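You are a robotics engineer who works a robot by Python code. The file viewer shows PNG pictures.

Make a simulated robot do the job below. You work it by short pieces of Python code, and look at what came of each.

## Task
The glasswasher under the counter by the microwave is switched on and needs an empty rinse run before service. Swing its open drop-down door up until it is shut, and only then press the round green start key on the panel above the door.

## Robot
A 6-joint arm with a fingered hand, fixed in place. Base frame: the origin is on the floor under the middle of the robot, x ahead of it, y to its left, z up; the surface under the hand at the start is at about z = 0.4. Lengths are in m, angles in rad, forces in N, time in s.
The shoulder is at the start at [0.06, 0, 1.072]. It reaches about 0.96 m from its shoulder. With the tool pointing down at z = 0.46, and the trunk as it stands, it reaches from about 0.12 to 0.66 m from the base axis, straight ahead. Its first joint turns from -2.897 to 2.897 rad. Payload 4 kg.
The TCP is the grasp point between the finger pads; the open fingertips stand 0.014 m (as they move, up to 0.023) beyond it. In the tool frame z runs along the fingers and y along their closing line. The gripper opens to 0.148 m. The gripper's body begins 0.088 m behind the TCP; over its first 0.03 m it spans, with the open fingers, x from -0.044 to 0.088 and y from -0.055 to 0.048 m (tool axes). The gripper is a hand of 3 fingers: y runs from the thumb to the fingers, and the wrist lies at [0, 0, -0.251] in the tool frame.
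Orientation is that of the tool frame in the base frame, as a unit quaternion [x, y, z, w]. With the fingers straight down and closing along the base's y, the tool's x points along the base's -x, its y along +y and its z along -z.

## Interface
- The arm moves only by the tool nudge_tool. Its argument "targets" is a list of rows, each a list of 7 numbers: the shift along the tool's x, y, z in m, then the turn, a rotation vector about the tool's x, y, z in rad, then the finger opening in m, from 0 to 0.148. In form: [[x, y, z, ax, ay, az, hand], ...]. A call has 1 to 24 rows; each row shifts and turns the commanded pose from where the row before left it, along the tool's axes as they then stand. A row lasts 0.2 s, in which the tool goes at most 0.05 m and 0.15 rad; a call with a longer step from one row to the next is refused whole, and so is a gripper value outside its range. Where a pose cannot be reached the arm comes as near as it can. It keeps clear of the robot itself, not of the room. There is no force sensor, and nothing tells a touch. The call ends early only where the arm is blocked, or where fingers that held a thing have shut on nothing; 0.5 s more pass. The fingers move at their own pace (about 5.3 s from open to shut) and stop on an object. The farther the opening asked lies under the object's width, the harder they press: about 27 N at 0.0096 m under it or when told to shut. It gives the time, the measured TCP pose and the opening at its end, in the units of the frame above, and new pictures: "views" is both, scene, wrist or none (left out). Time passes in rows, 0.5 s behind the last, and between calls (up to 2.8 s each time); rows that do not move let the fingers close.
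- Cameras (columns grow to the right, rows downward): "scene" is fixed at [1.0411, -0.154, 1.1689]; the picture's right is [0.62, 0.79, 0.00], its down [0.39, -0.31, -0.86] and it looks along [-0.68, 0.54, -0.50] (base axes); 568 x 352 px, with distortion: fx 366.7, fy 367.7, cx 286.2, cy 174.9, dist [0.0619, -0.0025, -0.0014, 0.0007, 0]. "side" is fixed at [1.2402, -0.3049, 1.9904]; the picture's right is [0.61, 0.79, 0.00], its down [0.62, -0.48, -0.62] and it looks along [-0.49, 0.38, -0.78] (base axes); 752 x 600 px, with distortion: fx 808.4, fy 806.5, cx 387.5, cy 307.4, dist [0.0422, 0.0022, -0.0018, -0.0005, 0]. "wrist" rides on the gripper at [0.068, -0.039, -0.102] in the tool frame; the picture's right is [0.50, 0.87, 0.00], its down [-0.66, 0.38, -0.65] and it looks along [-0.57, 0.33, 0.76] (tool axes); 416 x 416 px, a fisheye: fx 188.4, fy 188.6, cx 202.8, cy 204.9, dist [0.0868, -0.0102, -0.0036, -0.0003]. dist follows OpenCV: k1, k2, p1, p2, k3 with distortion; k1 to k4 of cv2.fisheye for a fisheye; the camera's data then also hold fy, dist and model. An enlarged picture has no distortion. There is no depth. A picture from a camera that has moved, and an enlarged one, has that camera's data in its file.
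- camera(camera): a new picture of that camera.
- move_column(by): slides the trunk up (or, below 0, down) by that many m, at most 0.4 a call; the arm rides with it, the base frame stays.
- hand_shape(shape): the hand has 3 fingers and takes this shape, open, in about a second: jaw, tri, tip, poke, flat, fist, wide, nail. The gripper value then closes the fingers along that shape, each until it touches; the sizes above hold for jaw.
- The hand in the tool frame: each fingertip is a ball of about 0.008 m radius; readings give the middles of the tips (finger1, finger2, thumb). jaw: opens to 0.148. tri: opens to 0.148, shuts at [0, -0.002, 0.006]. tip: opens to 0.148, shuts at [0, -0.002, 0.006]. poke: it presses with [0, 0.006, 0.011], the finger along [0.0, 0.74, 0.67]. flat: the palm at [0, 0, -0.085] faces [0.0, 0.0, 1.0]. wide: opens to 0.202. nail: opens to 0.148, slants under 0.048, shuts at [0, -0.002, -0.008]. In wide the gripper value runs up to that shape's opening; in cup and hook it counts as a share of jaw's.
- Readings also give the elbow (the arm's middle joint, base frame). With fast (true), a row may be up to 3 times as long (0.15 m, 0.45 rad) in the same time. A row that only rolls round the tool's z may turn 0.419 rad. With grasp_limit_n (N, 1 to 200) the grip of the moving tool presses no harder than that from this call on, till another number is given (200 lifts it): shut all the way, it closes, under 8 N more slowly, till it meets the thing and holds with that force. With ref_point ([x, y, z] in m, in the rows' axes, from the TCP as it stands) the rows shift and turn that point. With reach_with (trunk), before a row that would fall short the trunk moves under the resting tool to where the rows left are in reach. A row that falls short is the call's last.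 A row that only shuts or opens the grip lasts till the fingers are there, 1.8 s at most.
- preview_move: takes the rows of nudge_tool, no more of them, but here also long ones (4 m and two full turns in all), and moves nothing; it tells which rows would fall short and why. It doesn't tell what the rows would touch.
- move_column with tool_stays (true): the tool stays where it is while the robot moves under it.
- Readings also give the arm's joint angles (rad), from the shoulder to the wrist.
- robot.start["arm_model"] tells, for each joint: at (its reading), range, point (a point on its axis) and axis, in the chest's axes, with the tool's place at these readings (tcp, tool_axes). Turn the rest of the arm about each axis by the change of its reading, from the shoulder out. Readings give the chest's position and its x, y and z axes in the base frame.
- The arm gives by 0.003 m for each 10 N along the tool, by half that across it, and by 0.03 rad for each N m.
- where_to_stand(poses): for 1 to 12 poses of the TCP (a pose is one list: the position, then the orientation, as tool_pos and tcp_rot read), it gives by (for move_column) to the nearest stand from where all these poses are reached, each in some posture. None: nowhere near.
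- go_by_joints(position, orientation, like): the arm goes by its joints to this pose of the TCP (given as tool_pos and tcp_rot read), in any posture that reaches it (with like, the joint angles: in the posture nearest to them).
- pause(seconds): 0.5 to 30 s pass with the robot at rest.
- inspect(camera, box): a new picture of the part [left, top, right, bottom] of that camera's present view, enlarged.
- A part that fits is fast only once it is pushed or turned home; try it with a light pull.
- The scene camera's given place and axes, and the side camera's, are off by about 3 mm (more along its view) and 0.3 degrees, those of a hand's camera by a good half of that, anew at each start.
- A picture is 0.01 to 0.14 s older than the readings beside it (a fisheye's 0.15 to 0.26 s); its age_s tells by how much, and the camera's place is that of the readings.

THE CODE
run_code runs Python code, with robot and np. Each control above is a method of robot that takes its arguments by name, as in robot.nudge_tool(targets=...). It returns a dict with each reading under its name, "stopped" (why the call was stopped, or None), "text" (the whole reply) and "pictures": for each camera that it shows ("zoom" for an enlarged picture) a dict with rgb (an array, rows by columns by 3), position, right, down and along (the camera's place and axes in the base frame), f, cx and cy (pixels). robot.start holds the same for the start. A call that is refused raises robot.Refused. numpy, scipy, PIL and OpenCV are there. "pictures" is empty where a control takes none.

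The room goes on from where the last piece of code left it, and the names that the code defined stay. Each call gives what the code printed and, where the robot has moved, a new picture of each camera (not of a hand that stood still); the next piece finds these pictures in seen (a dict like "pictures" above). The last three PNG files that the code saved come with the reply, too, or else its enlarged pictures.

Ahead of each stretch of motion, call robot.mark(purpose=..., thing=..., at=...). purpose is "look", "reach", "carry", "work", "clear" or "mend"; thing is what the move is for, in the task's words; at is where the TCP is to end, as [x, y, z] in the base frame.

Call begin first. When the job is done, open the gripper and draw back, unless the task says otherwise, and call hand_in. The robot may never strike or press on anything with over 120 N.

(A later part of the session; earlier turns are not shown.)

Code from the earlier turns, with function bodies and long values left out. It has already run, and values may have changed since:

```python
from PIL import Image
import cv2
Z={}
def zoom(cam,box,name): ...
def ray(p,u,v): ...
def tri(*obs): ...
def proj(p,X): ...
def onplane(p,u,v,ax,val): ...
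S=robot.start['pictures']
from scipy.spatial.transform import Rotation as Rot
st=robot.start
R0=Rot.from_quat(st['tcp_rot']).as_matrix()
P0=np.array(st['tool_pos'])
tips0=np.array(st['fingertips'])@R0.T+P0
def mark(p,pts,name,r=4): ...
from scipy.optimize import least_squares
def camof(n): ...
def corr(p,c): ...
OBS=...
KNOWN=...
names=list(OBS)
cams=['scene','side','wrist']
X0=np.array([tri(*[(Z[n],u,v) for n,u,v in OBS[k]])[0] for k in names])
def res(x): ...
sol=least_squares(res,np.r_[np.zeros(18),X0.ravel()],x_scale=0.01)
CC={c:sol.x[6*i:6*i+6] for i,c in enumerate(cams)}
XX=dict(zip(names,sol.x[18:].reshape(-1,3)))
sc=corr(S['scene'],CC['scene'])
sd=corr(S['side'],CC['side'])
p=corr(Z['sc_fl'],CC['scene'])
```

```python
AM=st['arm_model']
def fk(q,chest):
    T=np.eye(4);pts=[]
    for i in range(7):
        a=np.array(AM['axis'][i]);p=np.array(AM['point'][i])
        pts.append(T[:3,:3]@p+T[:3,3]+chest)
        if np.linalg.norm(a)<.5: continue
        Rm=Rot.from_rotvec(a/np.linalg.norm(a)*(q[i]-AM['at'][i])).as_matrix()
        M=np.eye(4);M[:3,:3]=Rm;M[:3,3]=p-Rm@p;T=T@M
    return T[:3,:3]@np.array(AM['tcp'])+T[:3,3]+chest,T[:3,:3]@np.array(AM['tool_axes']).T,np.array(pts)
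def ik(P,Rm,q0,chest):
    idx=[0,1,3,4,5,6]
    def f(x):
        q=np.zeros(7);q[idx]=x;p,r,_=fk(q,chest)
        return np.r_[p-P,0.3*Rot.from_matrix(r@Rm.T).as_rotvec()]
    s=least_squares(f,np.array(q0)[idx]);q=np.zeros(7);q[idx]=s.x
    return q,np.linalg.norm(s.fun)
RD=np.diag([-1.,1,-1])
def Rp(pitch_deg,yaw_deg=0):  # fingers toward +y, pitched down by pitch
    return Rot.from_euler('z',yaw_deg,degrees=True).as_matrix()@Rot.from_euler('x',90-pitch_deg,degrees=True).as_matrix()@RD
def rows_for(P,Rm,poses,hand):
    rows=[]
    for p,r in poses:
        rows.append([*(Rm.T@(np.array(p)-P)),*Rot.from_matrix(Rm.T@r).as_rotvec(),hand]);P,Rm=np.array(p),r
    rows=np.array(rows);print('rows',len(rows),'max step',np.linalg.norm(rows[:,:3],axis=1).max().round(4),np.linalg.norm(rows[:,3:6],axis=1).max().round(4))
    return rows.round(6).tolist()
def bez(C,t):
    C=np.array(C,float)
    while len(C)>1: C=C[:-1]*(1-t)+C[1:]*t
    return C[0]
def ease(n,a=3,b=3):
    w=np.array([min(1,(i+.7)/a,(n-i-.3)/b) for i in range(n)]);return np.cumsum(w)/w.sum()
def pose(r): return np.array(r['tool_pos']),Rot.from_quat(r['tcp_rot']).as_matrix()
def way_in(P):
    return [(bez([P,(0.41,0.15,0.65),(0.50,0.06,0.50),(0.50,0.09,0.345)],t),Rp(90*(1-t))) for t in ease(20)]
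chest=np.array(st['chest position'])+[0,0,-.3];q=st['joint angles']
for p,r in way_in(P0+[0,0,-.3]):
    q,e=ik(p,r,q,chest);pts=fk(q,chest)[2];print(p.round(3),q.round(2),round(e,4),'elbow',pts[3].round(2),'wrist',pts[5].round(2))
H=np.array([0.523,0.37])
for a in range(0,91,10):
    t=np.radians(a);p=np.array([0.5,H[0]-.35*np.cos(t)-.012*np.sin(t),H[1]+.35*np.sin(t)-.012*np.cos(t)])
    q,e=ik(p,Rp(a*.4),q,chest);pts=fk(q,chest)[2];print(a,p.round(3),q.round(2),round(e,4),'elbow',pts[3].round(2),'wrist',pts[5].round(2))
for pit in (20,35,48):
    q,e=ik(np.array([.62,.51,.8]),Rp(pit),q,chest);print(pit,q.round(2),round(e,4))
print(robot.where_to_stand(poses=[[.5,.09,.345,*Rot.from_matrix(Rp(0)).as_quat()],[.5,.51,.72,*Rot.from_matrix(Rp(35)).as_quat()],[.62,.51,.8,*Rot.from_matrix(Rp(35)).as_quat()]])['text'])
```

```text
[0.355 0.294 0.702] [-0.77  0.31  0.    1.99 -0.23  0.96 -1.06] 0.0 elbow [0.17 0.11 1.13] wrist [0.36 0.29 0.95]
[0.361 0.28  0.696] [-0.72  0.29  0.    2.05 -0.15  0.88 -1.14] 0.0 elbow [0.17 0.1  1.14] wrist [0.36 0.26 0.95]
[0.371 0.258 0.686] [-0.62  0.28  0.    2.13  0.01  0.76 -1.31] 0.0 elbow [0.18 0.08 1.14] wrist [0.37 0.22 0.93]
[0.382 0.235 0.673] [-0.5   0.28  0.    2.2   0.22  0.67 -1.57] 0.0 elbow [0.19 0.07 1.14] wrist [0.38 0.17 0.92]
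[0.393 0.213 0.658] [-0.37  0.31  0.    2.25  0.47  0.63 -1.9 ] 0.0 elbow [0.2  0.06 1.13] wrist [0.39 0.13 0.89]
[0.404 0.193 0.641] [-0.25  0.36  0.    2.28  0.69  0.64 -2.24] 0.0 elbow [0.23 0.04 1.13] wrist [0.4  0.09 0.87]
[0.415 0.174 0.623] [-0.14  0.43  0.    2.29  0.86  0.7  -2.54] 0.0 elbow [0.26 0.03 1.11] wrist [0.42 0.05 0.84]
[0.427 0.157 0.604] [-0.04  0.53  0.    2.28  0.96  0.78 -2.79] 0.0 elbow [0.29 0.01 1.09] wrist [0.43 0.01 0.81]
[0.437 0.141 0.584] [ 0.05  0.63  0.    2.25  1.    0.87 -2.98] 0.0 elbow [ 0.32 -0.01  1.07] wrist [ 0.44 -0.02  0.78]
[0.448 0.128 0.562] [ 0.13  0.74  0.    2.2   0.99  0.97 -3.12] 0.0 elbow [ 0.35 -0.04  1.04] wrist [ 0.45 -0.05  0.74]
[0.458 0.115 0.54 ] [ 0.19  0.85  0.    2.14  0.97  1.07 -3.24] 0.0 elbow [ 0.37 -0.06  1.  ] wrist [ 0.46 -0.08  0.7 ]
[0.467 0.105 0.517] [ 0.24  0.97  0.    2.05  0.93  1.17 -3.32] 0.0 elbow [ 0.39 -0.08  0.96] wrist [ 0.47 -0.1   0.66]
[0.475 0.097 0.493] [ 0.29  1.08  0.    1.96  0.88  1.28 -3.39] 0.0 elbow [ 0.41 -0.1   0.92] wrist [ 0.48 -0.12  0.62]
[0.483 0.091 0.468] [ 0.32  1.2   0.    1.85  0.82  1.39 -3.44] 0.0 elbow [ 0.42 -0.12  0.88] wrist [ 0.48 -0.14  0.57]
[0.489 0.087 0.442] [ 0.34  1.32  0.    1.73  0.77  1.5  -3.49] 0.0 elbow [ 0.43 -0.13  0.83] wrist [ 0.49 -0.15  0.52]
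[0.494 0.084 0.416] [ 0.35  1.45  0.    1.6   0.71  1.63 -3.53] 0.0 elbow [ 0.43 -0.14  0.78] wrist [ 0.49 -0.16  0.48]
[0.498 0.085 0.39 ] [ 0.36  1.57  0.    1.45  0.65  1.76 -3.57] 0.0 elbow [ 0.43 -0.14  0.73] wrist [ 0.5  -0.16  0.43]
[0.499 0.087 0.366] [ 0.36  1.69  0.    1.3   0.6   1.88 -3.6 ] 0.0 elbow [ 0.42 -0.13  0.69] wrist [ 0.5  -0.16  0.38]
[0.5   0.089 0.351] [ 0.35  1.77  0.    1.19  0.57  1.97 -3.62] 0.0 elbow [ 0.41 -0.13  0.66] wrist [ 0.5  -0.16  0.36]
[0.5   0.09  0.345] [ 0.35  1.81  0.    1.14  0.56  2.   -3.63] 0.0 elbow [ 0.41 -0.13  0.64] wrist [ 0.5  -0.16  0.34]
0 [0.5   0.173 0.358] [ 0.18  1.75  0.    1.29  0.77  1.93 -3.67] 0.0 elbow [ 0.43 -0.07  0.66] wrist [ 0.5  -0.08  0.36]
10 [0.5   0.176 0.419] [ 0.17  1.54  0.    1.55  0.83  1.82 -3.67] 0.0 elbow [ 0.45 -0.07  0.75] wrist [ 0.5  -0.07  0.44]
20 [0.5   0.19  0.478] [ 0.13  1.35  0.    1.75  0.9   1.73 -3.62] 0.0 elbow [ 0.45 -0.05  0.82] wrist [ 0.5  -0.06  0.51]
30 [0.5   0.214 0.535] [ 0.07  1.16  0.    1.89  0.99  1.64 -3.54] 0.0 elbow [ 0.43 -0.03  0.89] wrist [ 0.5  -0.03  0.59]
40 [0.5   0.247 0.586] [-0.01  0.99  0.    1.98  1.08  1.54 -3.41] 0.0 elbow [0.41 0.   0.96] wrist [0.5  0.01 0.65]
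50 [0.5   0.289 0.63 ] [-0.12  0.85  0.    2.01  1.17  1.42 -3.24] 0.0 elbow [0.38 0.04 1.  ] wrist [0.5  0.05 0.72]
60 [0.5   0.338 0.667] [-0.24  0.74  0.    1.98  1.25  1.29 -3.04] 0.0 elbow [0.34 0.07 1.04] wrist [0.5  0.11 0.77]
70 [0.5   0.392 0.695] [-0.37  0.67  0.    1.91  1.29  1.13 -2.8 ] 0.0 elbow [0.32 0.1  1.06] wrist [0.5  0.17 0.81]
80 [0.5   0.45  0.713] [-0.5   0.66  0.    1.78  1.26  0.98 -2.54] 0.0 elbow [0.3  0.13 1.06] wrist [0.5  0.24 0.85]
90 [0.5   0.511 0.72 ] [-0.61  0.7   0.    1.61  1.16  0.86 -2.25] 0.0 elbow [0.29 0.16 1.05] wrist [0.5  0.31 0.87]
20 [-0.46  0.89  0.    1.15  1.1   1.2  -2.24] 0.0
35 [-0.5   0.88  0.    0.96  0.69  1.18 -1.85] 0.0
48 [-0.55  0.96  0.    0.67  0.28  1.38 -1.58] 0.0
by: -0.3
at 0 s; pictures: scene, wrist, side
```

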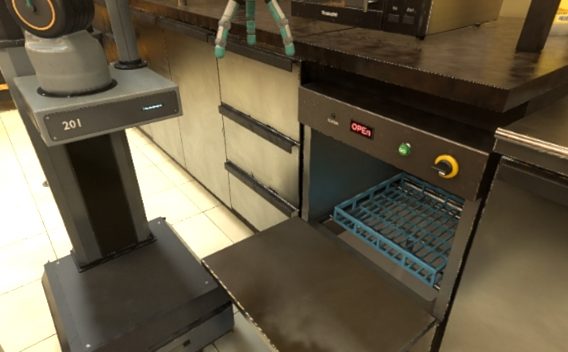

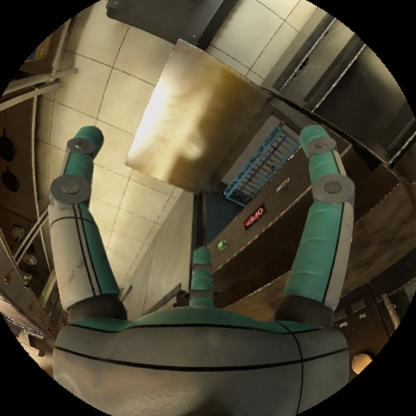

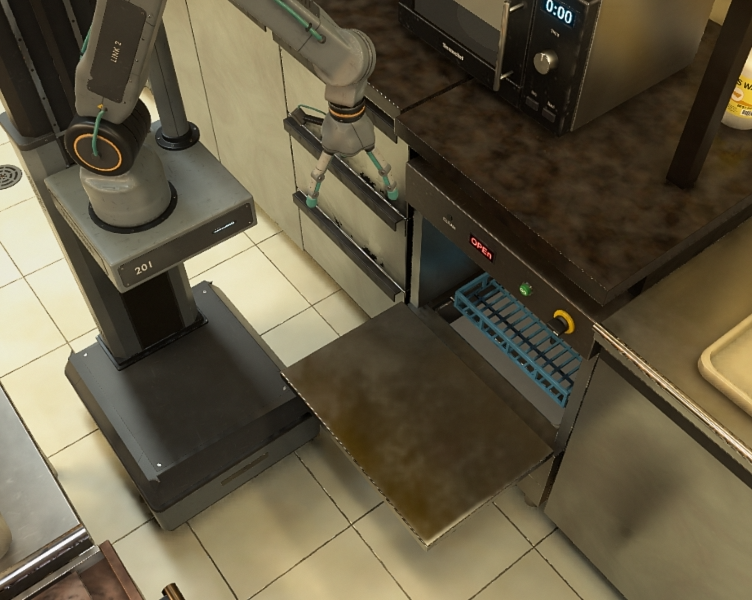

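```python
def Rp(pitch_deg,roll_deg=0,yaw_deg=0):
    return Rot.from_euler('z',yaw_deg,degrees=True).as_matrix()@Rot.from_euler('x',90-pitch_deg,degrees=True).as_matrix()@RD@Rot.from_euler('z',roll_deg,degrees=True).as_matrix()
def slerp(Ra,Rb,t): return Ra@Rot.from_rotvec(Rot.from_matrix(Ra.T@Rb).as_rotvec()*t).as_matrix()
PRE=(0.50,0.09,0.335)
def way_in(P,Rs):
    return [(bez([P,(0.41,0.17,0.62),(0.50,0.06,0.48),PRE],t),slerp(Rs,Rp(0,60),t)) for t in ease(20)]
q=st['joint angles']
for p,r in way_in(P0+[0,0,-.3],R0):
    q,e=ik(p,r,q,chest);pts=fk(q,chest)[2];print(p.round(3),q.round(2),round(e,4),'elbow',pts[3].round(2),'wrist',pts[5].round(2),'cam',(p+r@[.068,-.039,-.102]).round(3))
for a in range(0,91,15):
    t=np.radians(a);p=np.array([0.5,H[0]-.35*np.cos(t)-.012*np.sin(t),H[1]+.35*np.sin(t)-.012*np.cos(t)])
    q,e=ik(p,Rp(a*.3,60),q,chest);pts=fk(q,chest)[2];print(a,p.round(3),q.round(2),round(e,4),'elbow',pts[3].round(2),'wrist',pts[5].round(2))
```

```text
[0.355 0.295 0.701] [-0.77  0.32  0.    1.98 -0.23  0.97 -1.07] 0.0 elbow [0.17 0.11 1.13] wrist [0.36 0.29 0.95] cam [0.288 0.255 0.803]
[0.361 0.282 0.692] [-0.71  0.32  0.    2.02 -0.14  0.92 -1.14] 0.0 elbow [0.18 0.1  1.13] wrist [0.37 0.27 0.94] cam [0.296 0.239 0.794]
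[0.371 0.263 0.678] [-0.6   0.33  0.    2.07  0.01  0.86 -1.29] 0.0 elbow [0.19 0.09 1.13] wrist [0.39 0.23 0.93] cam [0.307 0.215 0.78 ]
[0.382 0.241 0.661] [-0.49  0.36  0.    2.12  0.18  0.81 -1.48] 0.0 elbow [0.21 0.08 1.13] wrist [0.41 0.19 0.9 ] cam [0.321 0.188 0.762]
[0.393 0.221 0.644] [-0.37  0.41  0.    2.14  0.34  0.81 -1.68] 0.0 elbow [0.24 0.07 1.12] wrist [0.43 0.14 0.88] cam [0.334 0.163 0.742]
[0.404 0.201 0.625] [-0.26  0.48  0.    2.15  0.47  0.83 -1.88] 0.0 elbow [0.27 0.06 1.1 ] wrist [0.45 0.1  0.85] cam [0.347 0.138 0.721]
[0.415 0.183 0.605] [-0.16  0.56  0.    2.13  0.57  0.88 -2.05] 0.0 elbow [0.3  0.04 1.09] wrist [0.46 0.07 0.82] cam [0.36  0.114 0.699]
[0.427 0.166 0.585] [-0.07  0.65  0.    2.11  0.62  0.95 -2.18] 0.0 elbow [0.33 0.02 1.06] wrist [0.48 0.03 0.79] cam [0.372 0.092 0.675]
[0.437 0.15  0.564] [ 0.01  0.75  0.    2.06  0.65  1.03 -2.29] 0.0 elbow [ 0.35 -0.    1.04] wrist [ 0.49 -0.01  0.75] cam [0.383 0.072 0.651]
[0.448 0.135 0.542] [ 0.09  0.85  0.    2.    0.66  1.11 -2.37] 0.0 elbow [ 0.38 -0.03  1.  ] wrist [ 0.5  -0.04  0.72] cam [0.394 0.053 0.625]
[0.458 0.122 0.52 ] [ 0.15  0.95  0.    1.93  0.65  1.2  -2.43] 0.0 elbow [ 0.4  -0.05  0.97] wrist [ 0.51 -0.07  0.68] cam [0.404 0.036 0.599]
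[0.467 0.111 0.497] [ 0.2   1.06  0.    1.85  0.64  1.3  -2.48] 0.0 elbow [ 0.41 -0.07  0.93] wrist [ 0.52 -0.09  0.63] cam [0.412 0.021 0.571]
[0.475 0.101 0.474] [ 0.24  1.17  0.    1.76  0.62  1.4  -2.51] 0.0 elbow [ 0.43 -0.09  0.89] wrist [ 0.52 -0.11  0.59] cam [0.42  0.008 0.543]
[0.483 0.094 0.45 ] [ 0.28  1.28  0.    1.66  0.61  1.5  -2.53] 0.0 elbow [ 0.43 -0.11  0.85] wrist [ 0.53 -0.13  0.55] cam [ 0.426 -0.002  0.514]
[0.489 0.089 0.426] [ 0.31  1.4   0.    1.56  0.59  1.6  -2.55] 0.0 elbow [ 0.43 -0.12  0.8 ] wrist [ 0.53 -0.15  0.5 ] cam [ 0.43  -0.01   0.485]
[0.494 0.086 0.402] [ 0.33  1.51  0.    1.45  0.57  1.71 -2.56] 0.0 elbow [ 0.43 -0.13  0.76] wrist [ 0.52 -0.16  0.46] cam [ 0.433 -0.014  0.455]
[0.498 0.085 0.377] [ 0.34  1.63  0.    1.33  0.56  1.82 -2.57] 0.0 elbow [ 0.43 -0.13  0.71] wrist [ 0.52 -0.16  0.41] cam [ 0.434 -0.016  0.426]
[0.499 0.087 0.355] [ 0.35  1.74  0.    1.21  0.56  1.92 -2.57] 0.0 elbow [ 0.42 -0.13  0.67] wrist [ 0.51 -0.16  0.37] cam [ 0.434 -0.015  0.398]
[0.5   0.089 0.341] [ 0.35  1.81  0.    1.13  0.56  1.98 -2.57] 0.0 elbow [ 0.41 -0.13  0.64] wrist [ 0.5  -0.16  0.35] cam [ 0.433 -0.013  0.381]
[0.5   0.09  0.335] [ 0.35  1.84  0.    1.1   0.56  2.01 -2.57] 0.0 elbow [ 0.41 -0.13  0.63] wrist [ 0.5  -0.16  0.33] cam [ 0.432 -0.012  0.374]
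0 [0.5   0.173 0.358] [ 0.18  1.75  0.    1.29  0.77  1.93 -2.63] 0.0 elbow [ 0.43 -0.07  0.66] wrist [ 0.5  -0.08  0.36]
15 [0.5   0.182 0.449] [ 0.16  1.46  0.    1.64  0.85  1.81 -2.62] 0.0 elbow [ 0.45 -0.06  0.78] wrist [ 0.5  -0.07  0.47]
30 [0.5   0.214 0.535] [ 0.08  1.19  0.    1.87  0.96  1.7  -2.53] 0.0 elbow [ 0.44 -0.03  0.88] wrist [ 0.5  -0.03  0.57]
45 [0.5   0.267 0.609] [-0.05  0.96  0.    1.99  1.11  1.58 -2.36] 0.0 elbow [0.4  0.02 0.97] wrist [0.5  0.02 0.67]
60 [0.5   0.338 0.667] [-0.22  0.79  0.    1.99  1.26  1.42 -2.12] 0.0 elbow [0.36 0.07 1.02] wrist [0.5  0.1  0.74]
75 [0.5   0.421 0.705] [-0.41  0.71  0.    1.88  1.37  1.21 -1.83] 0.0 elbow [0.32 0.11 1.05] wrist [0.5  0.19 0.8 ]
90 [0.5   0.511 0.72 ] [-0.58  0.73  0.    1.68  1.39  0.99 -1.51] 0.0 elbow [0.3  0.16 1.04] wrist [0.5  0.29 0.83]
at 0 s; pictures: none, as the robot has not moved
```

```python
robot.mark(purpose='reach',thing='drop-down door of the glasswasher',at=list(PRE))
r=robot.move_column(by=-0.3);print(r['text'])
P,Rm=pose(r)
rows=rows_for(P,Rm,way_in(P,Rm),0.0)
pv=robot.preview_move(targets=rows);print(pv)
```

```text
clock: 4.2
tool_pos: [0.3551, 0.3, 0.7057]
tcp_rot: [0.0, 1.0, -0.001, -0.001]
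grip_width: 0.1481
shape: jaw
fingertips: [[0.0708, 0.0418, 0.0058], [-0.0713, 0.0406, 0.0057], [-0.0011, -0.0819, 0.0056]]
joint angles: [-0.794, 0.321, 0.0, 1.962, -0.269, 1.004, -1.044]
elbow: [0.1718, 0.1161, 1.1314]
trunk travel left (down, up): [-0.203, 0.387]
chest position: [-0.0002, 0.0021, 0.7714]
chest axes: [[1.0, 0.0, -0.0001], [0.0, 1.0, -0.001], [0.0001, 0.001, 1.0]]
rows 20 max step 0.0293 0.1048
{'stopped': None, 'text': 'every row is in reach\nfingertips at the last pose, as now bent (base frame): [[0.5, 0.096, 0.416], [0.571, 0.096, 0.294], [0.429, 0.096, 0.293]]', 'every row is in reach': '', 'fingertips at the last pose, as now bent (base frame)': [[0.5, 0.096, 0.416], [0.571, 0.096, 0.294], [0.429, 0.096, 0.293]], 'pictures': {}}
at 4 s; pictures: scene, wrist, side
```

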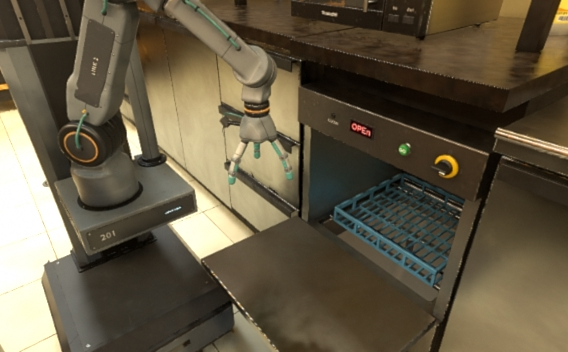

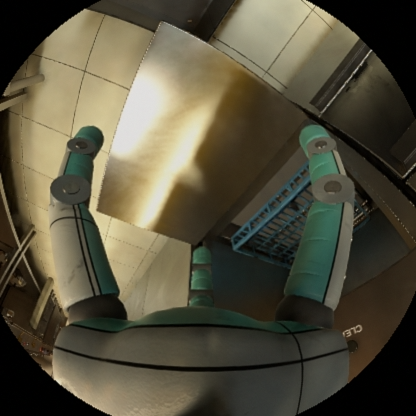

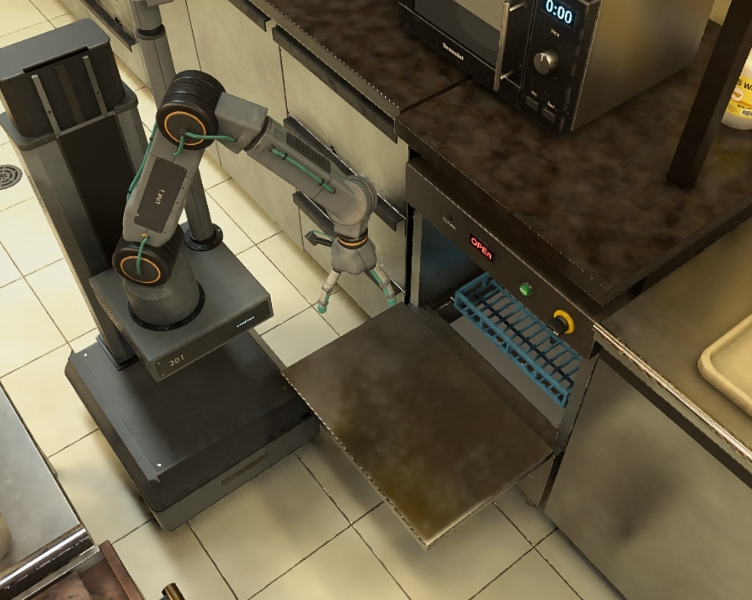

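```python
def cz(n): return corr(Z[n],CC[camof(n)])
print('rack left',tri((cz('sd_panel'),244,384),(cz('sc_hl'),427,124)))
print('rack right',tri((cz('sd_door'),680,236),(cz('sc_door'),517,179)))
W1=seen['wrist']
r=robot.nudge_tool(targets=rows);print(r['text'])
```

```text
rack left (array([0.3221, 0.6302, 0.4225]), [0.0003, 0.0003])
rack right (array([0.7085, 0.6305, 0.4229]), [0.0005, 0.0005])
clock: 8.7
tool_pos: [0.4993, 0.0895, 0.3328]
tcp_rot: [0.353, 0.612, 0.613, -0.354]
grip_width: 0.0685
shape: jaw
fingertips: [[0.0206, 0.0124, 0.0065], [-0.0206, 0.0116, 0.0059], [-0.0008, -0.0708, 0.0061]]
joint angles: [0.351, 1.841, 0.0, 1.093, 0.555, 2.018, -2.569]
elbow: [0.4057, -0.1258, 0.632]
joints allow a turn about the tool's z of: [5.585, -0.349]
trunk travel left (down, up): [-0.203, 0.387]
chest position: [0.0003, -0.0001, 0.7713]
chest axes: [[1.0, 0.0, -0.0007], [0.0, 1.0, 0.0], [0.0007, 0.0, 1.0]]
at 9 s; pictures: scene, wrist, side
```

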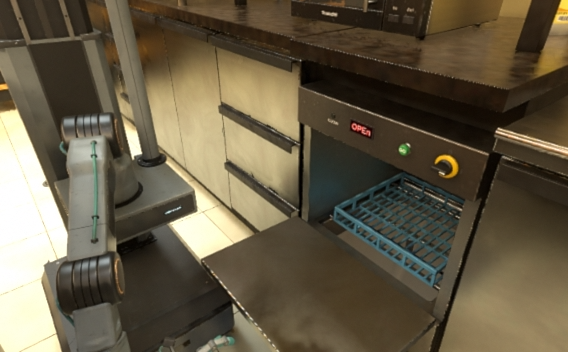

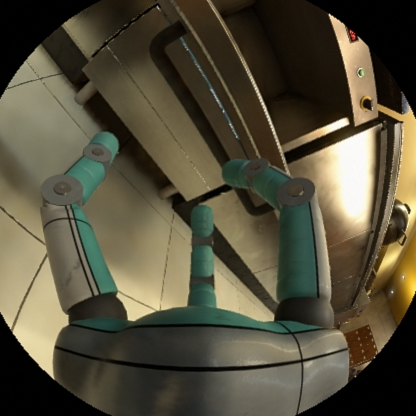

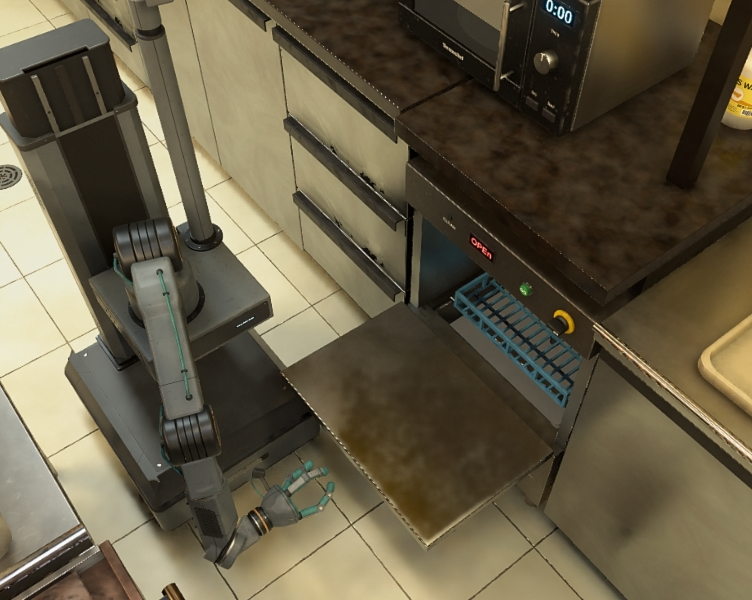

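```python
rc=robot.camera(camera='wrist');print(rc['text']);W2=rc['pictures']['wrist'];print({a:b for a,b in W2.items() if a!='rgb'})
def rect(p,along,up,f,w,h):
    along=np.array(along,float);along/=np.linalg.norm(along);right=np.cross(along,up);right/=np.linalg.norm(right);down=np.cross(along,right)
    u,v=np.meshgrid(np.arange(w),np.arange(h))
    d=((u-w/2)/f)[...,None]*right+((v-h/2)/f)[...,None]*down+along
    q=proj(p,d.reshape(-1,3)+p['position']).reshape(h,w,2).astype(np.float32)
    q[(d@np.array(p['along']))<=0.01]=-10
    return dict(rgb=cv2.remap(p['rgb'],q[...,0],q[...,1],cv2.INTER_CUBIC),position=p['position'],right=right,down=down,along=along,f=f,cx=w/2,cy=h/2)
def save(p,name,g=0.65): Image.fromarray((255*(p['rgb']/255.)**g).astype(np.uint8)).save(name+'.png')
RW=rect(W2,[0,1,0],[0,0,1],400,1400,500);save(RW,'rw')
p=zoom('wrist',[130,0,230,100],'w_hl');save(p,'w_hl')
p=zoom('wrist',[215,150,315,250],'w_hr');save(p,'w_hr')
```

```text
taken
{'position': array([ 0.4332, -0.0128,  0.3716]), 'right': array([ 0.5012, -0.0015,  0.8653]), 'down': array([ 0.6552, -0.6525, -0.3807]), 'along': array([ 0.5652,  0.7577, -0.3261]), 'f': 188.4, 'cx': 202.8, 'cy': 204.9, 'fy': 188.6, 'dist': array([ 0.0868, -0.0102, -0.0036, -0.0003]), 'model': 'fisheye', 'age_s': 0.226}
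w_hl (416, 416, 3) {'position': array([ 0.4333, -0.0128,  0.3716]), 'right': array([ 0.5012, -0.0015,  0.8653]), 'down': array([ 0.6552, -0.6525, -0.3807]), 'along': array([ 0.5652,  0.7577, -0.3261]), 'f': 375.9, 'cx': 282.0, 'cy': 643.5, 'age_s': 0.223}
w_hr (416, 416, 3) {'position': array([ 0.4333, -0.0128,  0.3716]), 'right': array([ 0.5012, -0.0015,  0.8653]), 'down': array([ 0.6552, -0.6525, -0.3807]), 'along': array([ 0.5652,  0.7577, -0.3261]), 'f': 686.8, 'cx': -44.9, 'cy': 228.6, 'age_s': 0.25}
at 12 s; pictures: rw.png, w_hl.png, w_hr.png
```

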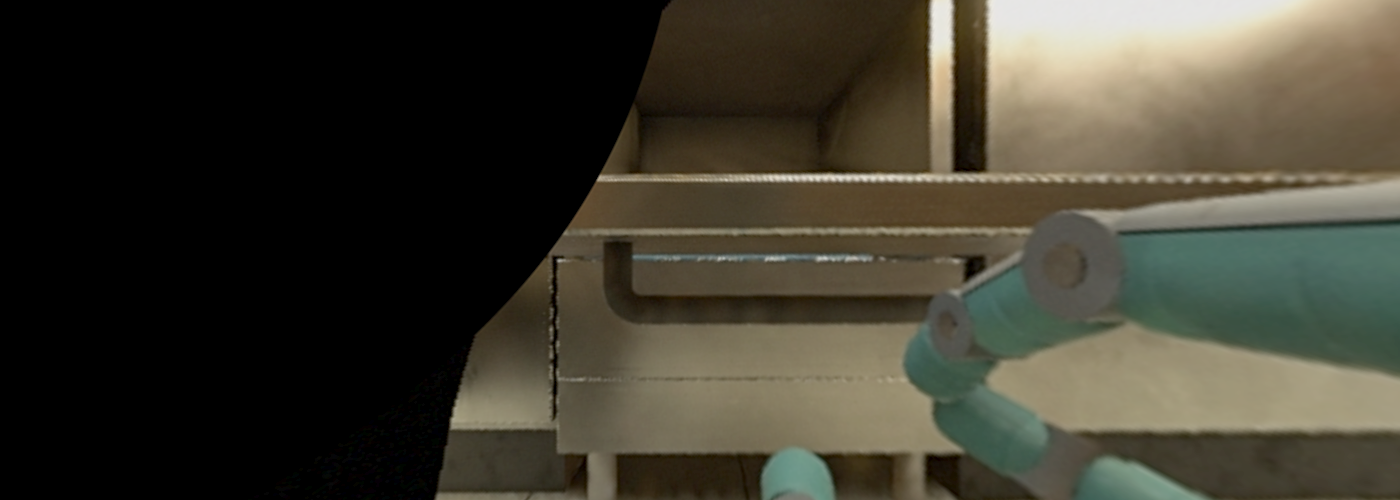

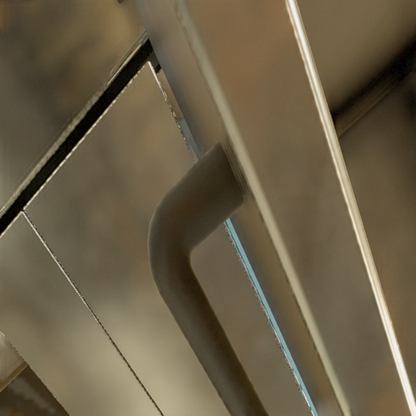

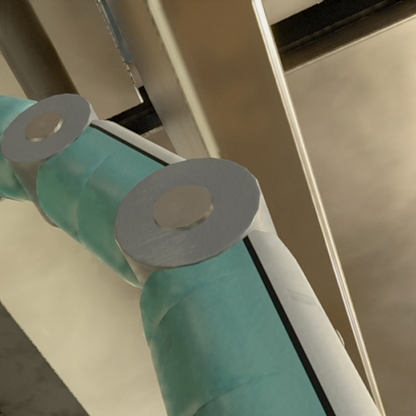

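```python
print(robot.preview_move(targets=[[0,0,0,0,0,0,0]])['text'])
print(seen.keys())
RW1=rect(seen['wrist'],[0,1,0],[0,0,1],400,1400,500);save(RW1,'rw1')
p=zoom('side',[230,440,360,544],'sd_hand');save(p,'sd_hand',.8)
Image.fromarray(W2['rgb']).resize((832,832),Image.LANCZOS).save('w2.png')
```

```text
every row is in reach
fingertips at the last pose, as now bent (base frame): [[0.498, 0.097, 0.341], [0.505, 0.097, 0.331], [0.484, 0.096, 0.325]]
dict_keys(['scene', 'wrist', 'side'])
sd_hand (599, 752, 3) {'position': array([ 1.2402, -0.3049,  1.9904]), 'right': array([0.6135, 0.7897, 0.    ]), 'down': array([ 0.6189, -0.4808, -0.6211]), 'along': array([-0.4905,  0.381 , -0.7837]), 'f': 4656.1, 'cx': 907.2, 'cy': -764.1, 'age_s': 0.035}
at 12 s; pictures: scene, wrist, side, rw1.png, sd_hand.png, w2.png
```

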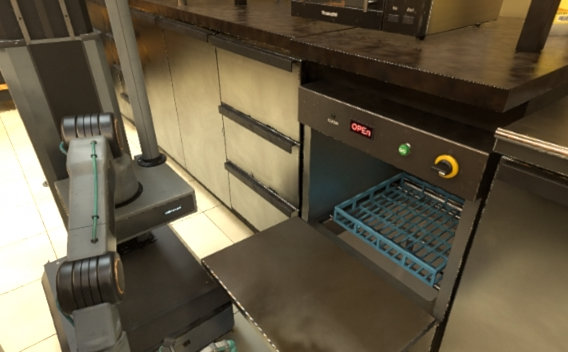

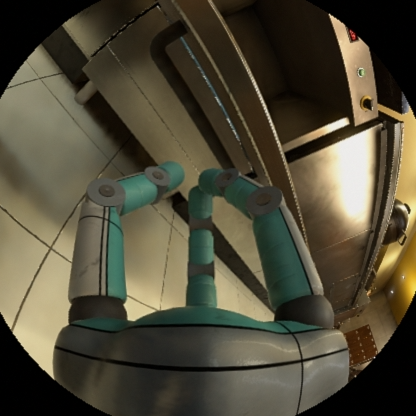

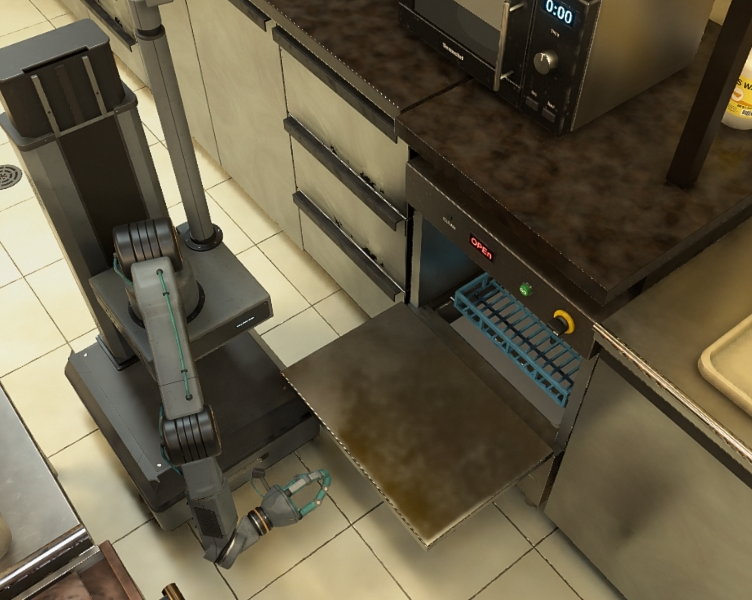

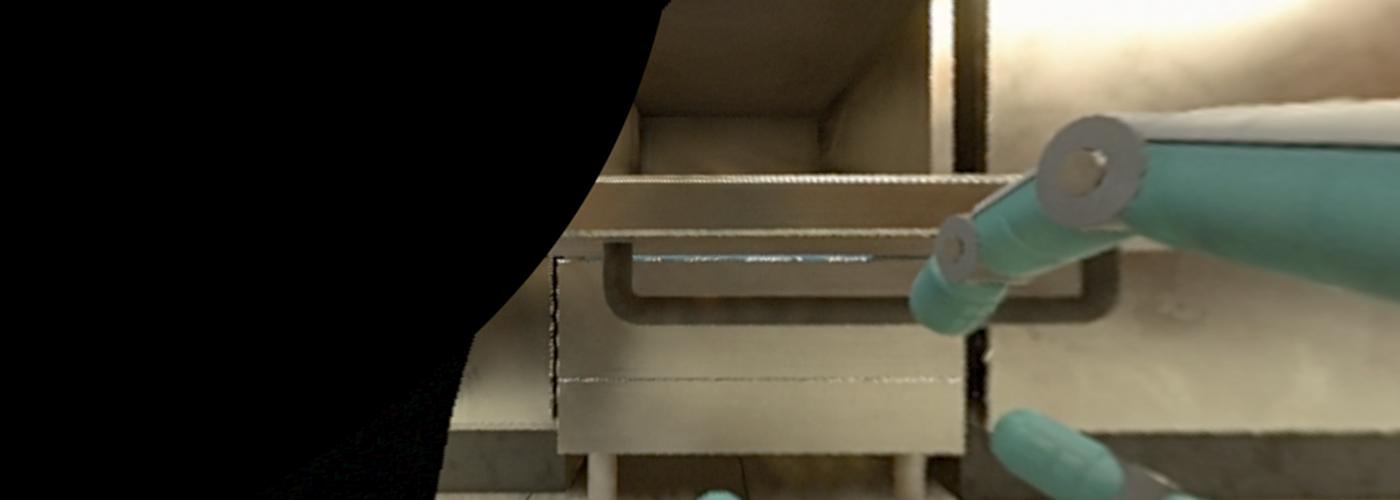

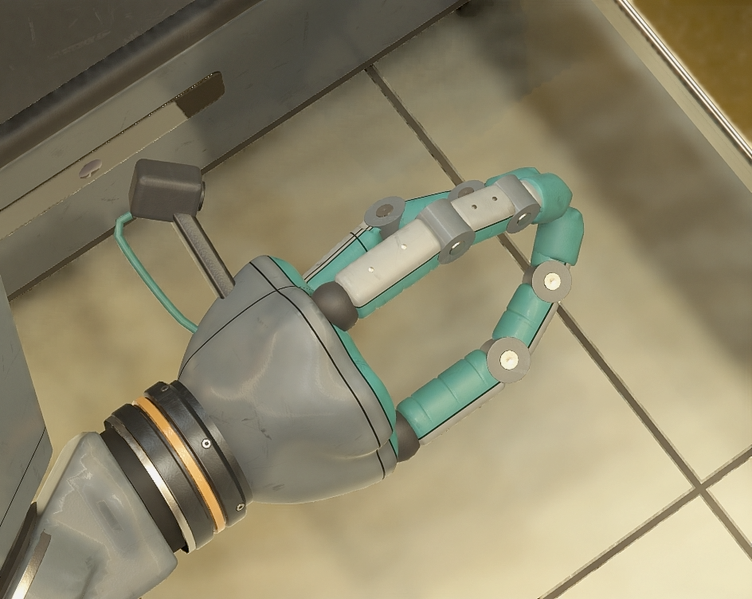

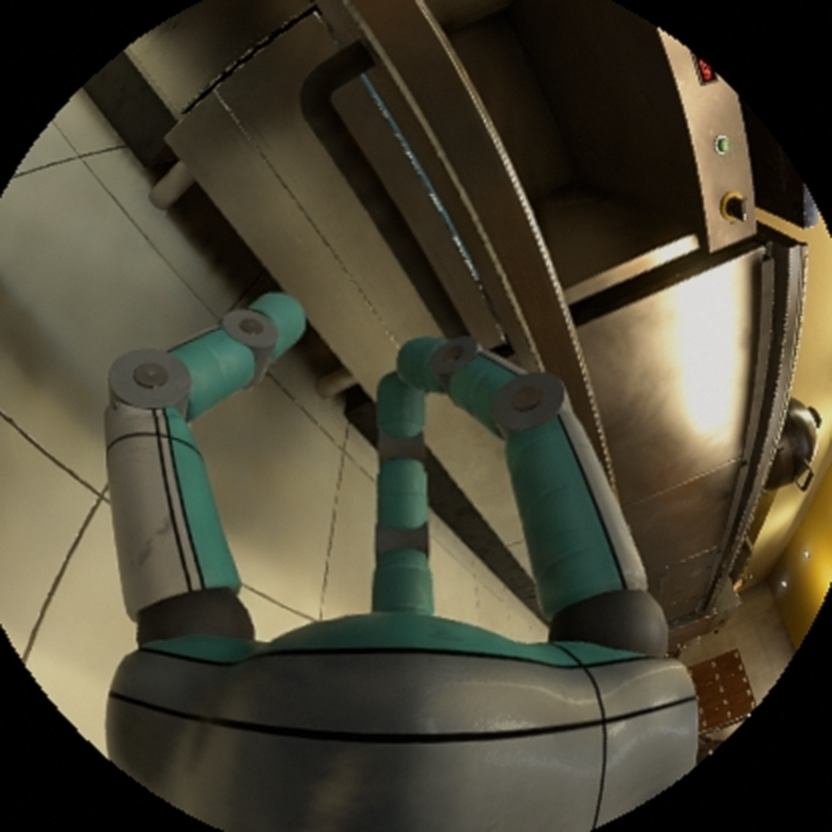

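```python
P,Rm=pose(r)
sh=cz('sd_hand')
def joint(wuv,suv):
    def f(x):
        c=P+np.array([0,x[0],x[1]])
        return np.r_[(proj(W2,c-[x[2],0,0])[0]-wuv),(proj(sh,c+[x[2],0,0])[0]-suv)/4]
    s=least_squares(f,[-.03,.03,.01]);return s.x.round(4),s.fun.round(1)
print('PIP',joint((266,199),(457,246)));print('DIP',joint((228,177),(524,219)))
print('base ball',onplane(sh,333,305,0,P[0])-P)
print('link top',[ (onplane(RW,u,v,0,P[0])-P).round(4) for u,v in((1130,208),(1250,200),(1390,183))])
print('link bottom',[ (onplane(RW,u,v,0,P[0])-P).round(4) for u,v in((1130,322),(1250,350),(1390,368))])
print('camera body',[(onplane(sh,u,v,2,0.385)-P).round(3) for u,v in((198,165),(200,205),(135,165))])
```

```text
PIP (array([-0.0381,  0.0375,  0.0071]), array([-0.2, -0.3, -1. , -0.3]))
DIP (array([-0.0073,  0.0218,  0.0068]), array([-0.2, -0.2, -0.5, -0.3]))
base ball [ 0.     -0.0877  0.0379]
link top [array([ 0.    , -0.0408,  0.0453]), array([ 0.    , -0.0542,  0.0448]), array([ 0.    , -0.064 ,  0.0452])]
link bottom [array([ 0.    , -0.0408,  0.0277]), array([ 0.    , -0.0542,  0.0268]), array([ 0.    , -0.064 ,  0.0275])]
camera body [array([-0.073, -0.099,  0.052]), array([-0.058, -0.108,  0.052]), array([-0.088, -0.118,  0.052])]
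at 12 s; pictures: none, as the robot has not moved
```

```python
P,Rm=pose(r)
RH=Rp(0,60)
UNDER=(0.50,0.251,0.280)
ps=[(bez([P,(0.50,0.125,0.275),(0.50,0.20,0.268),UNDER],t),slerp(Rm,RH,t)) for t in ease(9,2,2)]
q=r['joint angles'];chest=np.array(r['chest position'])
for p,rr in ps:
    q,e=ik(p,rr,q,chest)
    cl=min(np.linalg.norm(p[1:]+o-np.array([0.191,0.341])) for o in([.007,.008],[-.007,.022],[-.022,.03],[-.038,.0375],[-.05,.0375],[-.06,.0375],[-.07,.0375]))-.016
    print(p.round(3),q.round(2),round(e,4),'clear',round(cl,3))
rows=rows_for(P,Rm,ps,0.0)
pv=robot.preview_move(targets=rows);print(pv['text'])
if pv['text'].startswith('every row'):
    robot.mark(purpose='reach',thing='drop-down door of the glasswasher',at=list(UNDER))
    r=robot.nudge_tool(targets=rows);print(r['text'])
```

```text
[0.499 0.095 0.325] [ 0.34  1.87  0.    1.07  0.57  2.01 -2.57] 0.0 clear 0.074
[0.5   0.11  0.309] [ 0.31  1.91  0.    1.01  0.6   2.01 -2.55] 0.0 clear 0.062
[0.5   0.13  0.294] [ 0.27  1.96  0.    0.96  0.65  2.   -2.54] 0.0 clear 0.051
[0.5   0.153 0.284] [ 0.22  1.99  0.    0.93  0.71  1.98 -2.52] 0.0 clear 0.041
[0.5   0.177 0.278] [ 0.17  2.    0.    0.92  0.77  1.96 -2.52] 0.0 clear 0.031
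[0.5   0.201 0.275] [ 0.11  2.01  0.    0.92  0.83  1.94 -2.51] 0.0 clear 0.022
[0.5   0.225 0.276] [ 0.06  2.    0.    0.93  0.89  1.93 -2.51] 0.0 clear 0.012
[0.5   0.244 0.278] [ 0.01  1.99  0.    0.95  0.94  1.91 -2.52] 0.0 clear 0.009
[0.5   0.251 0.28 ] [-0.    1.99  0.    0.96  0.96  1.91 -2.52] 0.0 clear 0.008
rows 9 max step 0.0251 0.0003
every row is in reach
fingertips at the last pose, as now bent (base frame): [[0.499, 0.259, 0.289], [0.506, 0.259, 0.278], [0.485, 0.258, 0.273]]
clock: 15.3
tool_pos: [0.5001, 0.2517, 0.2797]
tcp_rot: [0.354, 0.612, 0.613, -0.354]
grip_width: 0.0
shape: jaw
fingertips: [[0.0073, 0.003, 0.007], [-0.0059, 0.0031, 0.0068], [0.0001, -0.0086, 0.0071]]
joint angles: [-0.002, 1.983, 0.0, 0.967, 0.956, 1.913, -2.519]
elbow: [0.4019, 0.0015, 0.5799]
joints allow a turn about the tool's z of: [5.411, -0.349]
trunk travel left (down, up): [-0.203, 0.387]
chest position: [0.0003, 0.0003, 0.7713]
chest axes: [[1.0, 0.0, -0.0007], [0.0, 1.0, -0.0005], [0.0007, 0.0005, 1.0]]
at 15 s; pictures: scene, wrist, side
```

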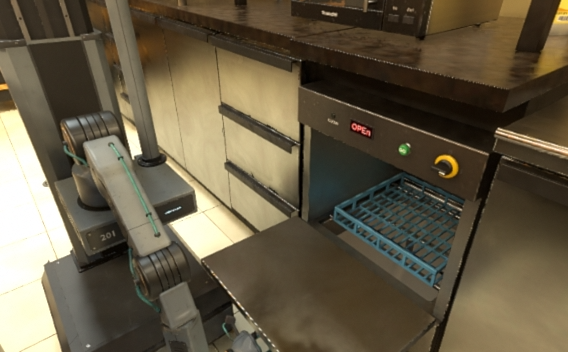

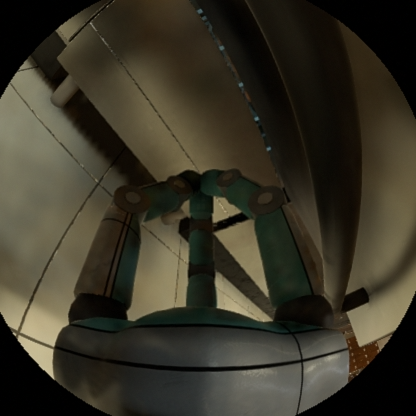

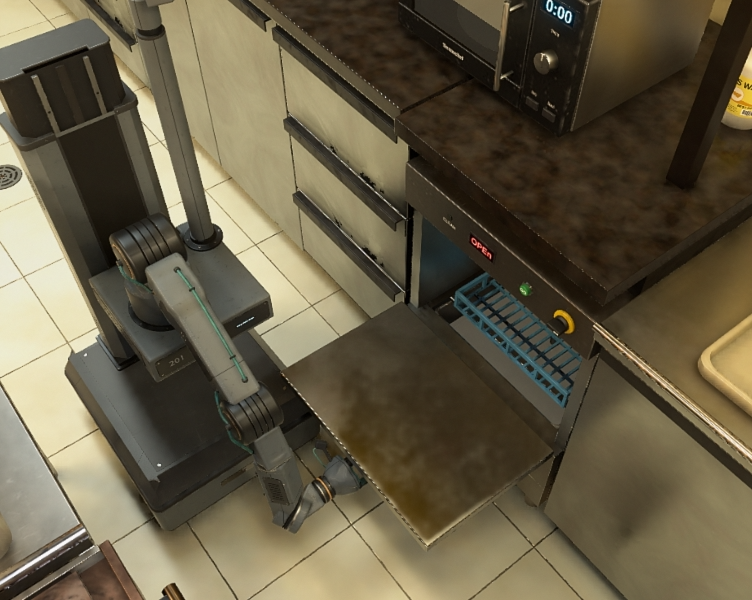

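```python
W3=seen['wrist'];print(W3['position'])
RW3=rect(W3,[0,1,0],[0,0,1],200,1200,700);save(RW3,'rw3',.5)
def U(a): return np.array([-np.cos(a),np.sin(a)])
def N(a): return np.array([-np.sin(a),-np.cos(a)])
print(proj(RW3,[[.5,.191,.341],[.5,.191,.334],[.5,.191,.348]]))
```

```text
[0.4344 0.1488 0.3189]
[[910.90047393 245.26066351]
 [910.90047393 278.43601896]
 [910.90047393 212.08530806]]
at 15 s; pictures: rw3.png
```

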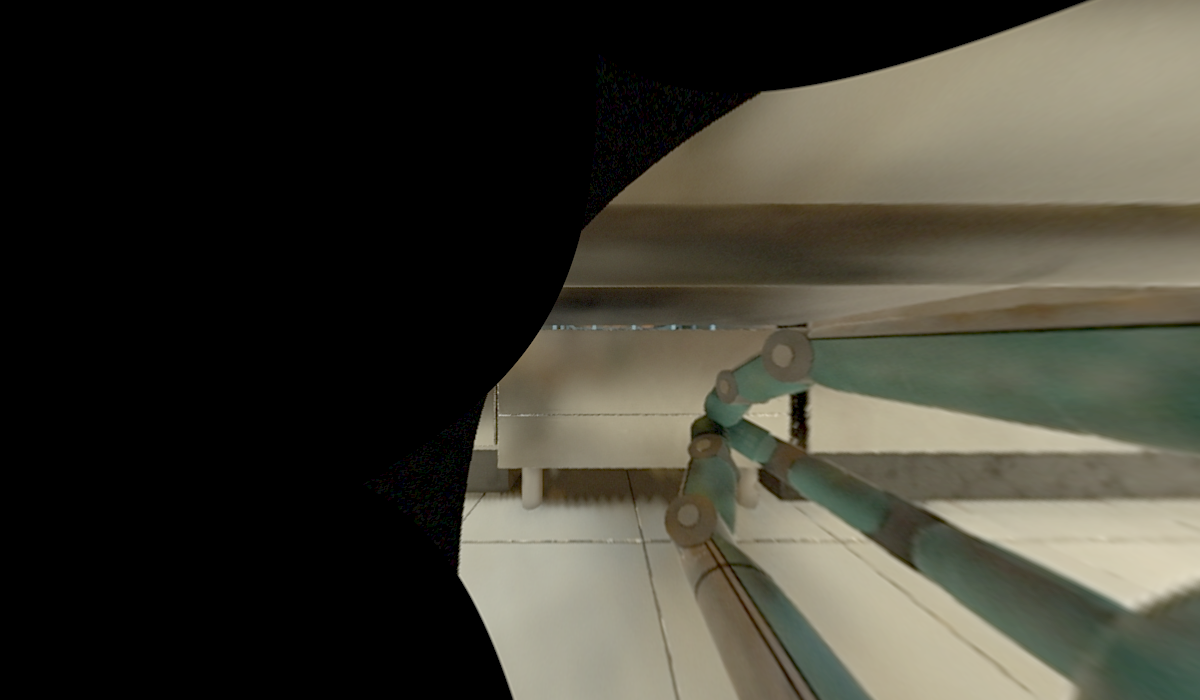

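```python
P,Rm=pose(r)
H=np.array([0.523,0.369])
def tcp_at(a):
    if a<np.radians(54.2): return H+.331*U(a)+.036*N(a)+[.060,-.053]
    return H+.2553*U(a)+.008*N(a)-[.007,.008]
aa=np.radians(np.linspace(1.7,90.6,400))
path=np.array([P[1:]]+[tcp_at(a) for a in aa]);s=np.r_[0,np.cumsum(np.linalg.norm(np.diff(path,axis=0),axis=1))]
w=np.array([.3,.4,.6,.85]+[1]*14+[.9,.75,.55,.4,.25,.15]);tt=np.cumsum(w)/w.sum()*s[-1]
ps=[(np.array([.5,np.interp(t,s,path[:,0]),np.interp(t,s,path[:,1])]),RH) for t in tt]
q=r['joint angles']
for p,rr in ps[::3]+ps[-1:]:
    q,e=ik(p,rr,q,chest);pts=fk(q,chest)[2];print(p.round(3),q.round(2),round(e,4),'elbow',pts[3].round(2))
rows=rows_for(P,Rm,ps,0.0)
pv=robot.preview_move(targets=rows);print(pv['text'])
if pv['text'].startswith('every row'):
    robot.mark(purpose='work',thing='drop-down door of the glasswasher',at=ps[-1][0].round(4).tolist())
    r=robot.nudge_tool(targets=rows);print(r['text'])
```

```text
[0.5   0.251 0.287] [-0.    1.96  0.    1.    0.96  1.91 -2.53] 0.0 elbow [ 0.41 -0.    0.59]
[0.5   0.25  0.333] [-0.    1.82  0.    1.22  0.96  1.91 -2.61] 0.0 elbow [ 0.43 -0.    0.64]
[0.5   0.263 0.407] [-0.03  1.61  0.    1.49  0.99  1.91 -2.67] 0.0 elbow [0.45 0.01 0.72]
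[0.5   0.291 0.476] [-0.09  1.44  0.    1.67  1.05  1.91 -2.67] 0.0 elbow [0.45 0.04 0.79]
[0.5   0.334 0.537] [-0.19  1.29  0.    1.78  1.15  1.89 -2.63] 0.0 elbow [0.44 0.07 0.85]
[0.5   0.392 0.584] [-0.31  1.18  0.    1.81  1.3   1.84 -2.53] 0.0 elbow [0.42 0.11 0.89]
[0.5   0.459 0.61 ] [-0.44  1.14  0.    1.75  1.46  1.76 -2.41] 0.0 elbow [0.4  0.16 0.9 ]
[0.5   0.501 0.616] [-0.52  1.14  0.    1.68  1.55  1.7  -2.33] 0.0 elbow [0.38 0.18 0.9 ]
[0.5   0.511 0.616] [-0.54  1.15  0.    1.66  1.57  1.68 -2.31] 0.0 elbow [0.38 0.19 0.9 ]
rows 24 max step 0.0249 0.0017
every row is in reach
fingertips at the last pose, as now bent (base frame): [[0.499, 0.518, 0.626], [0.505, 0.518, 0.614], [0.493, 0.518, 0.614]]
clock: 20.4
tool_pos: [0.5011, 0.5057, 0.6187]
tcp_rot: [0.354, 0.613, 0.613, -0.352]
grip_width: 0.0
shape: jaw
fingertips: [[0.0044, 0.0018, 0.0055], [-0.0049, 0.0018, 0.0051], [0.0003, -0.007, 0.0048]]
joint angles: [-0.525, 1.14, 0.0, 1.669, 1.56, 1.684, -2.318]
elbow: [0.3842, 0.1873, 0.8969]
joints allow a turn about the tool's z of: [5.236, -0.698]
trunk travel left (down, up): [-0.203, 0.387]
chest position: [0.0002, 0.0001, 0.7713]
chest axes: [[1.0, -0.0003, -0.0005], [0.0003, 1.0, -0.0005], [0.0005, 0.0005, 1.0]]
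at 20 s; pictures: scene, wrist, side
```

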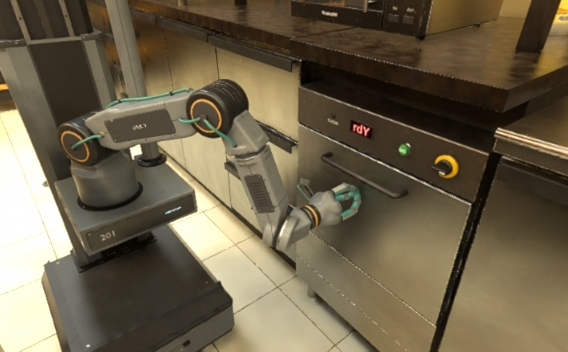

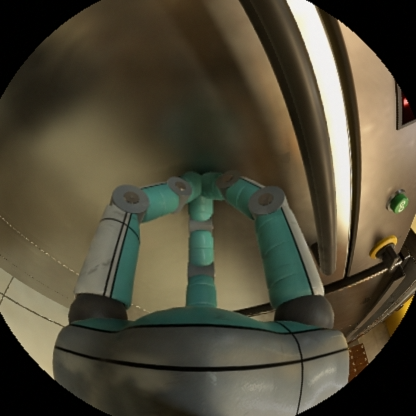

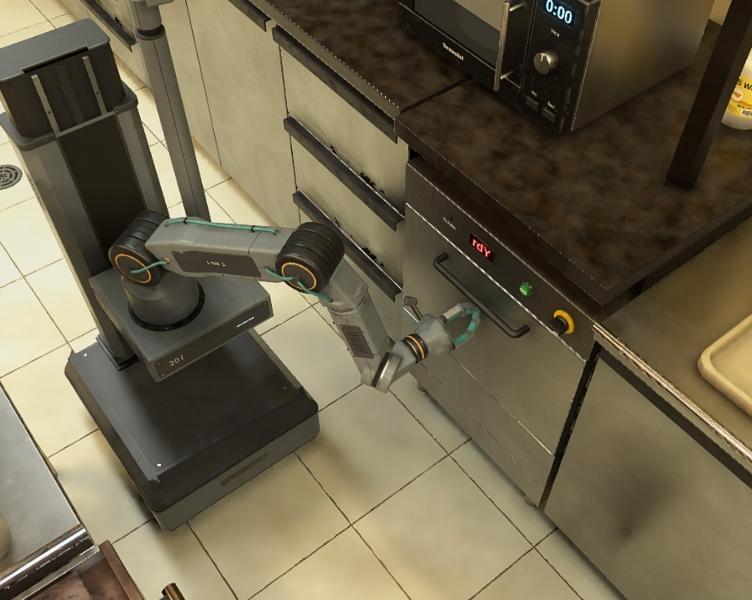

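```python
p=zoom('scene',[420,160,510,240],'sc_flush');save(p,'sc_flush',.7)
p=zoom('side',[395,170,475,234],'sd_flush');save(p,'sd_flush',.7)
p=zoom('wrist',[376,182,416,222],'w_go2');save(p,'w_go2',.8)
print(proj(p,XX['go']))
```

```text
sc_flush (351, 568, 3) {'position': array([ 1.0411, -0.154 ,  1.1689]), 'right': array([0.6195, 0.785 , 0.    ]), 'down': array([ 0.394 , -0.3109, -0.8649]), 'along': array([-0.679 ,  0.5358, -0.5019]), 'f': 1627.5, 'cx': -495.4, 'cy': 65.2, 'age_s': 0.042}
sd_flush (599, 752, 3) {'position': array([ 1.2402, -0.3049,  1.9904]), 'right': array([0.6135, 0.7897, 0.    ]), 'down': array([ 0.6189, -0.4808, -0.6211]), 'along': array([-0.4905,  0.381 , -0.7837]), 'f': 7570.6, 'cx': -68.5, 'cy': 1287.1, 'age_s': 0.027}
w_go2 (416, 416, 3) {'position': array([0.4336, 0.403 , 0.657 ]), 'right': array([0.4994, 0.0011, 0.8664]), 'down': array([ 0.6551, -0.6548, -0.3768]), 'along': array([ 0.5669,  0.7558, -0.3277]), 'f': 727.4, 'cx': -860.5, 'cy': 225.2, 'age_s': 0.242}
[[254.05275937 228.34368593]]
at 20 s; pictures: sc_flush.png, sd_flush.png, w_go2.png
```

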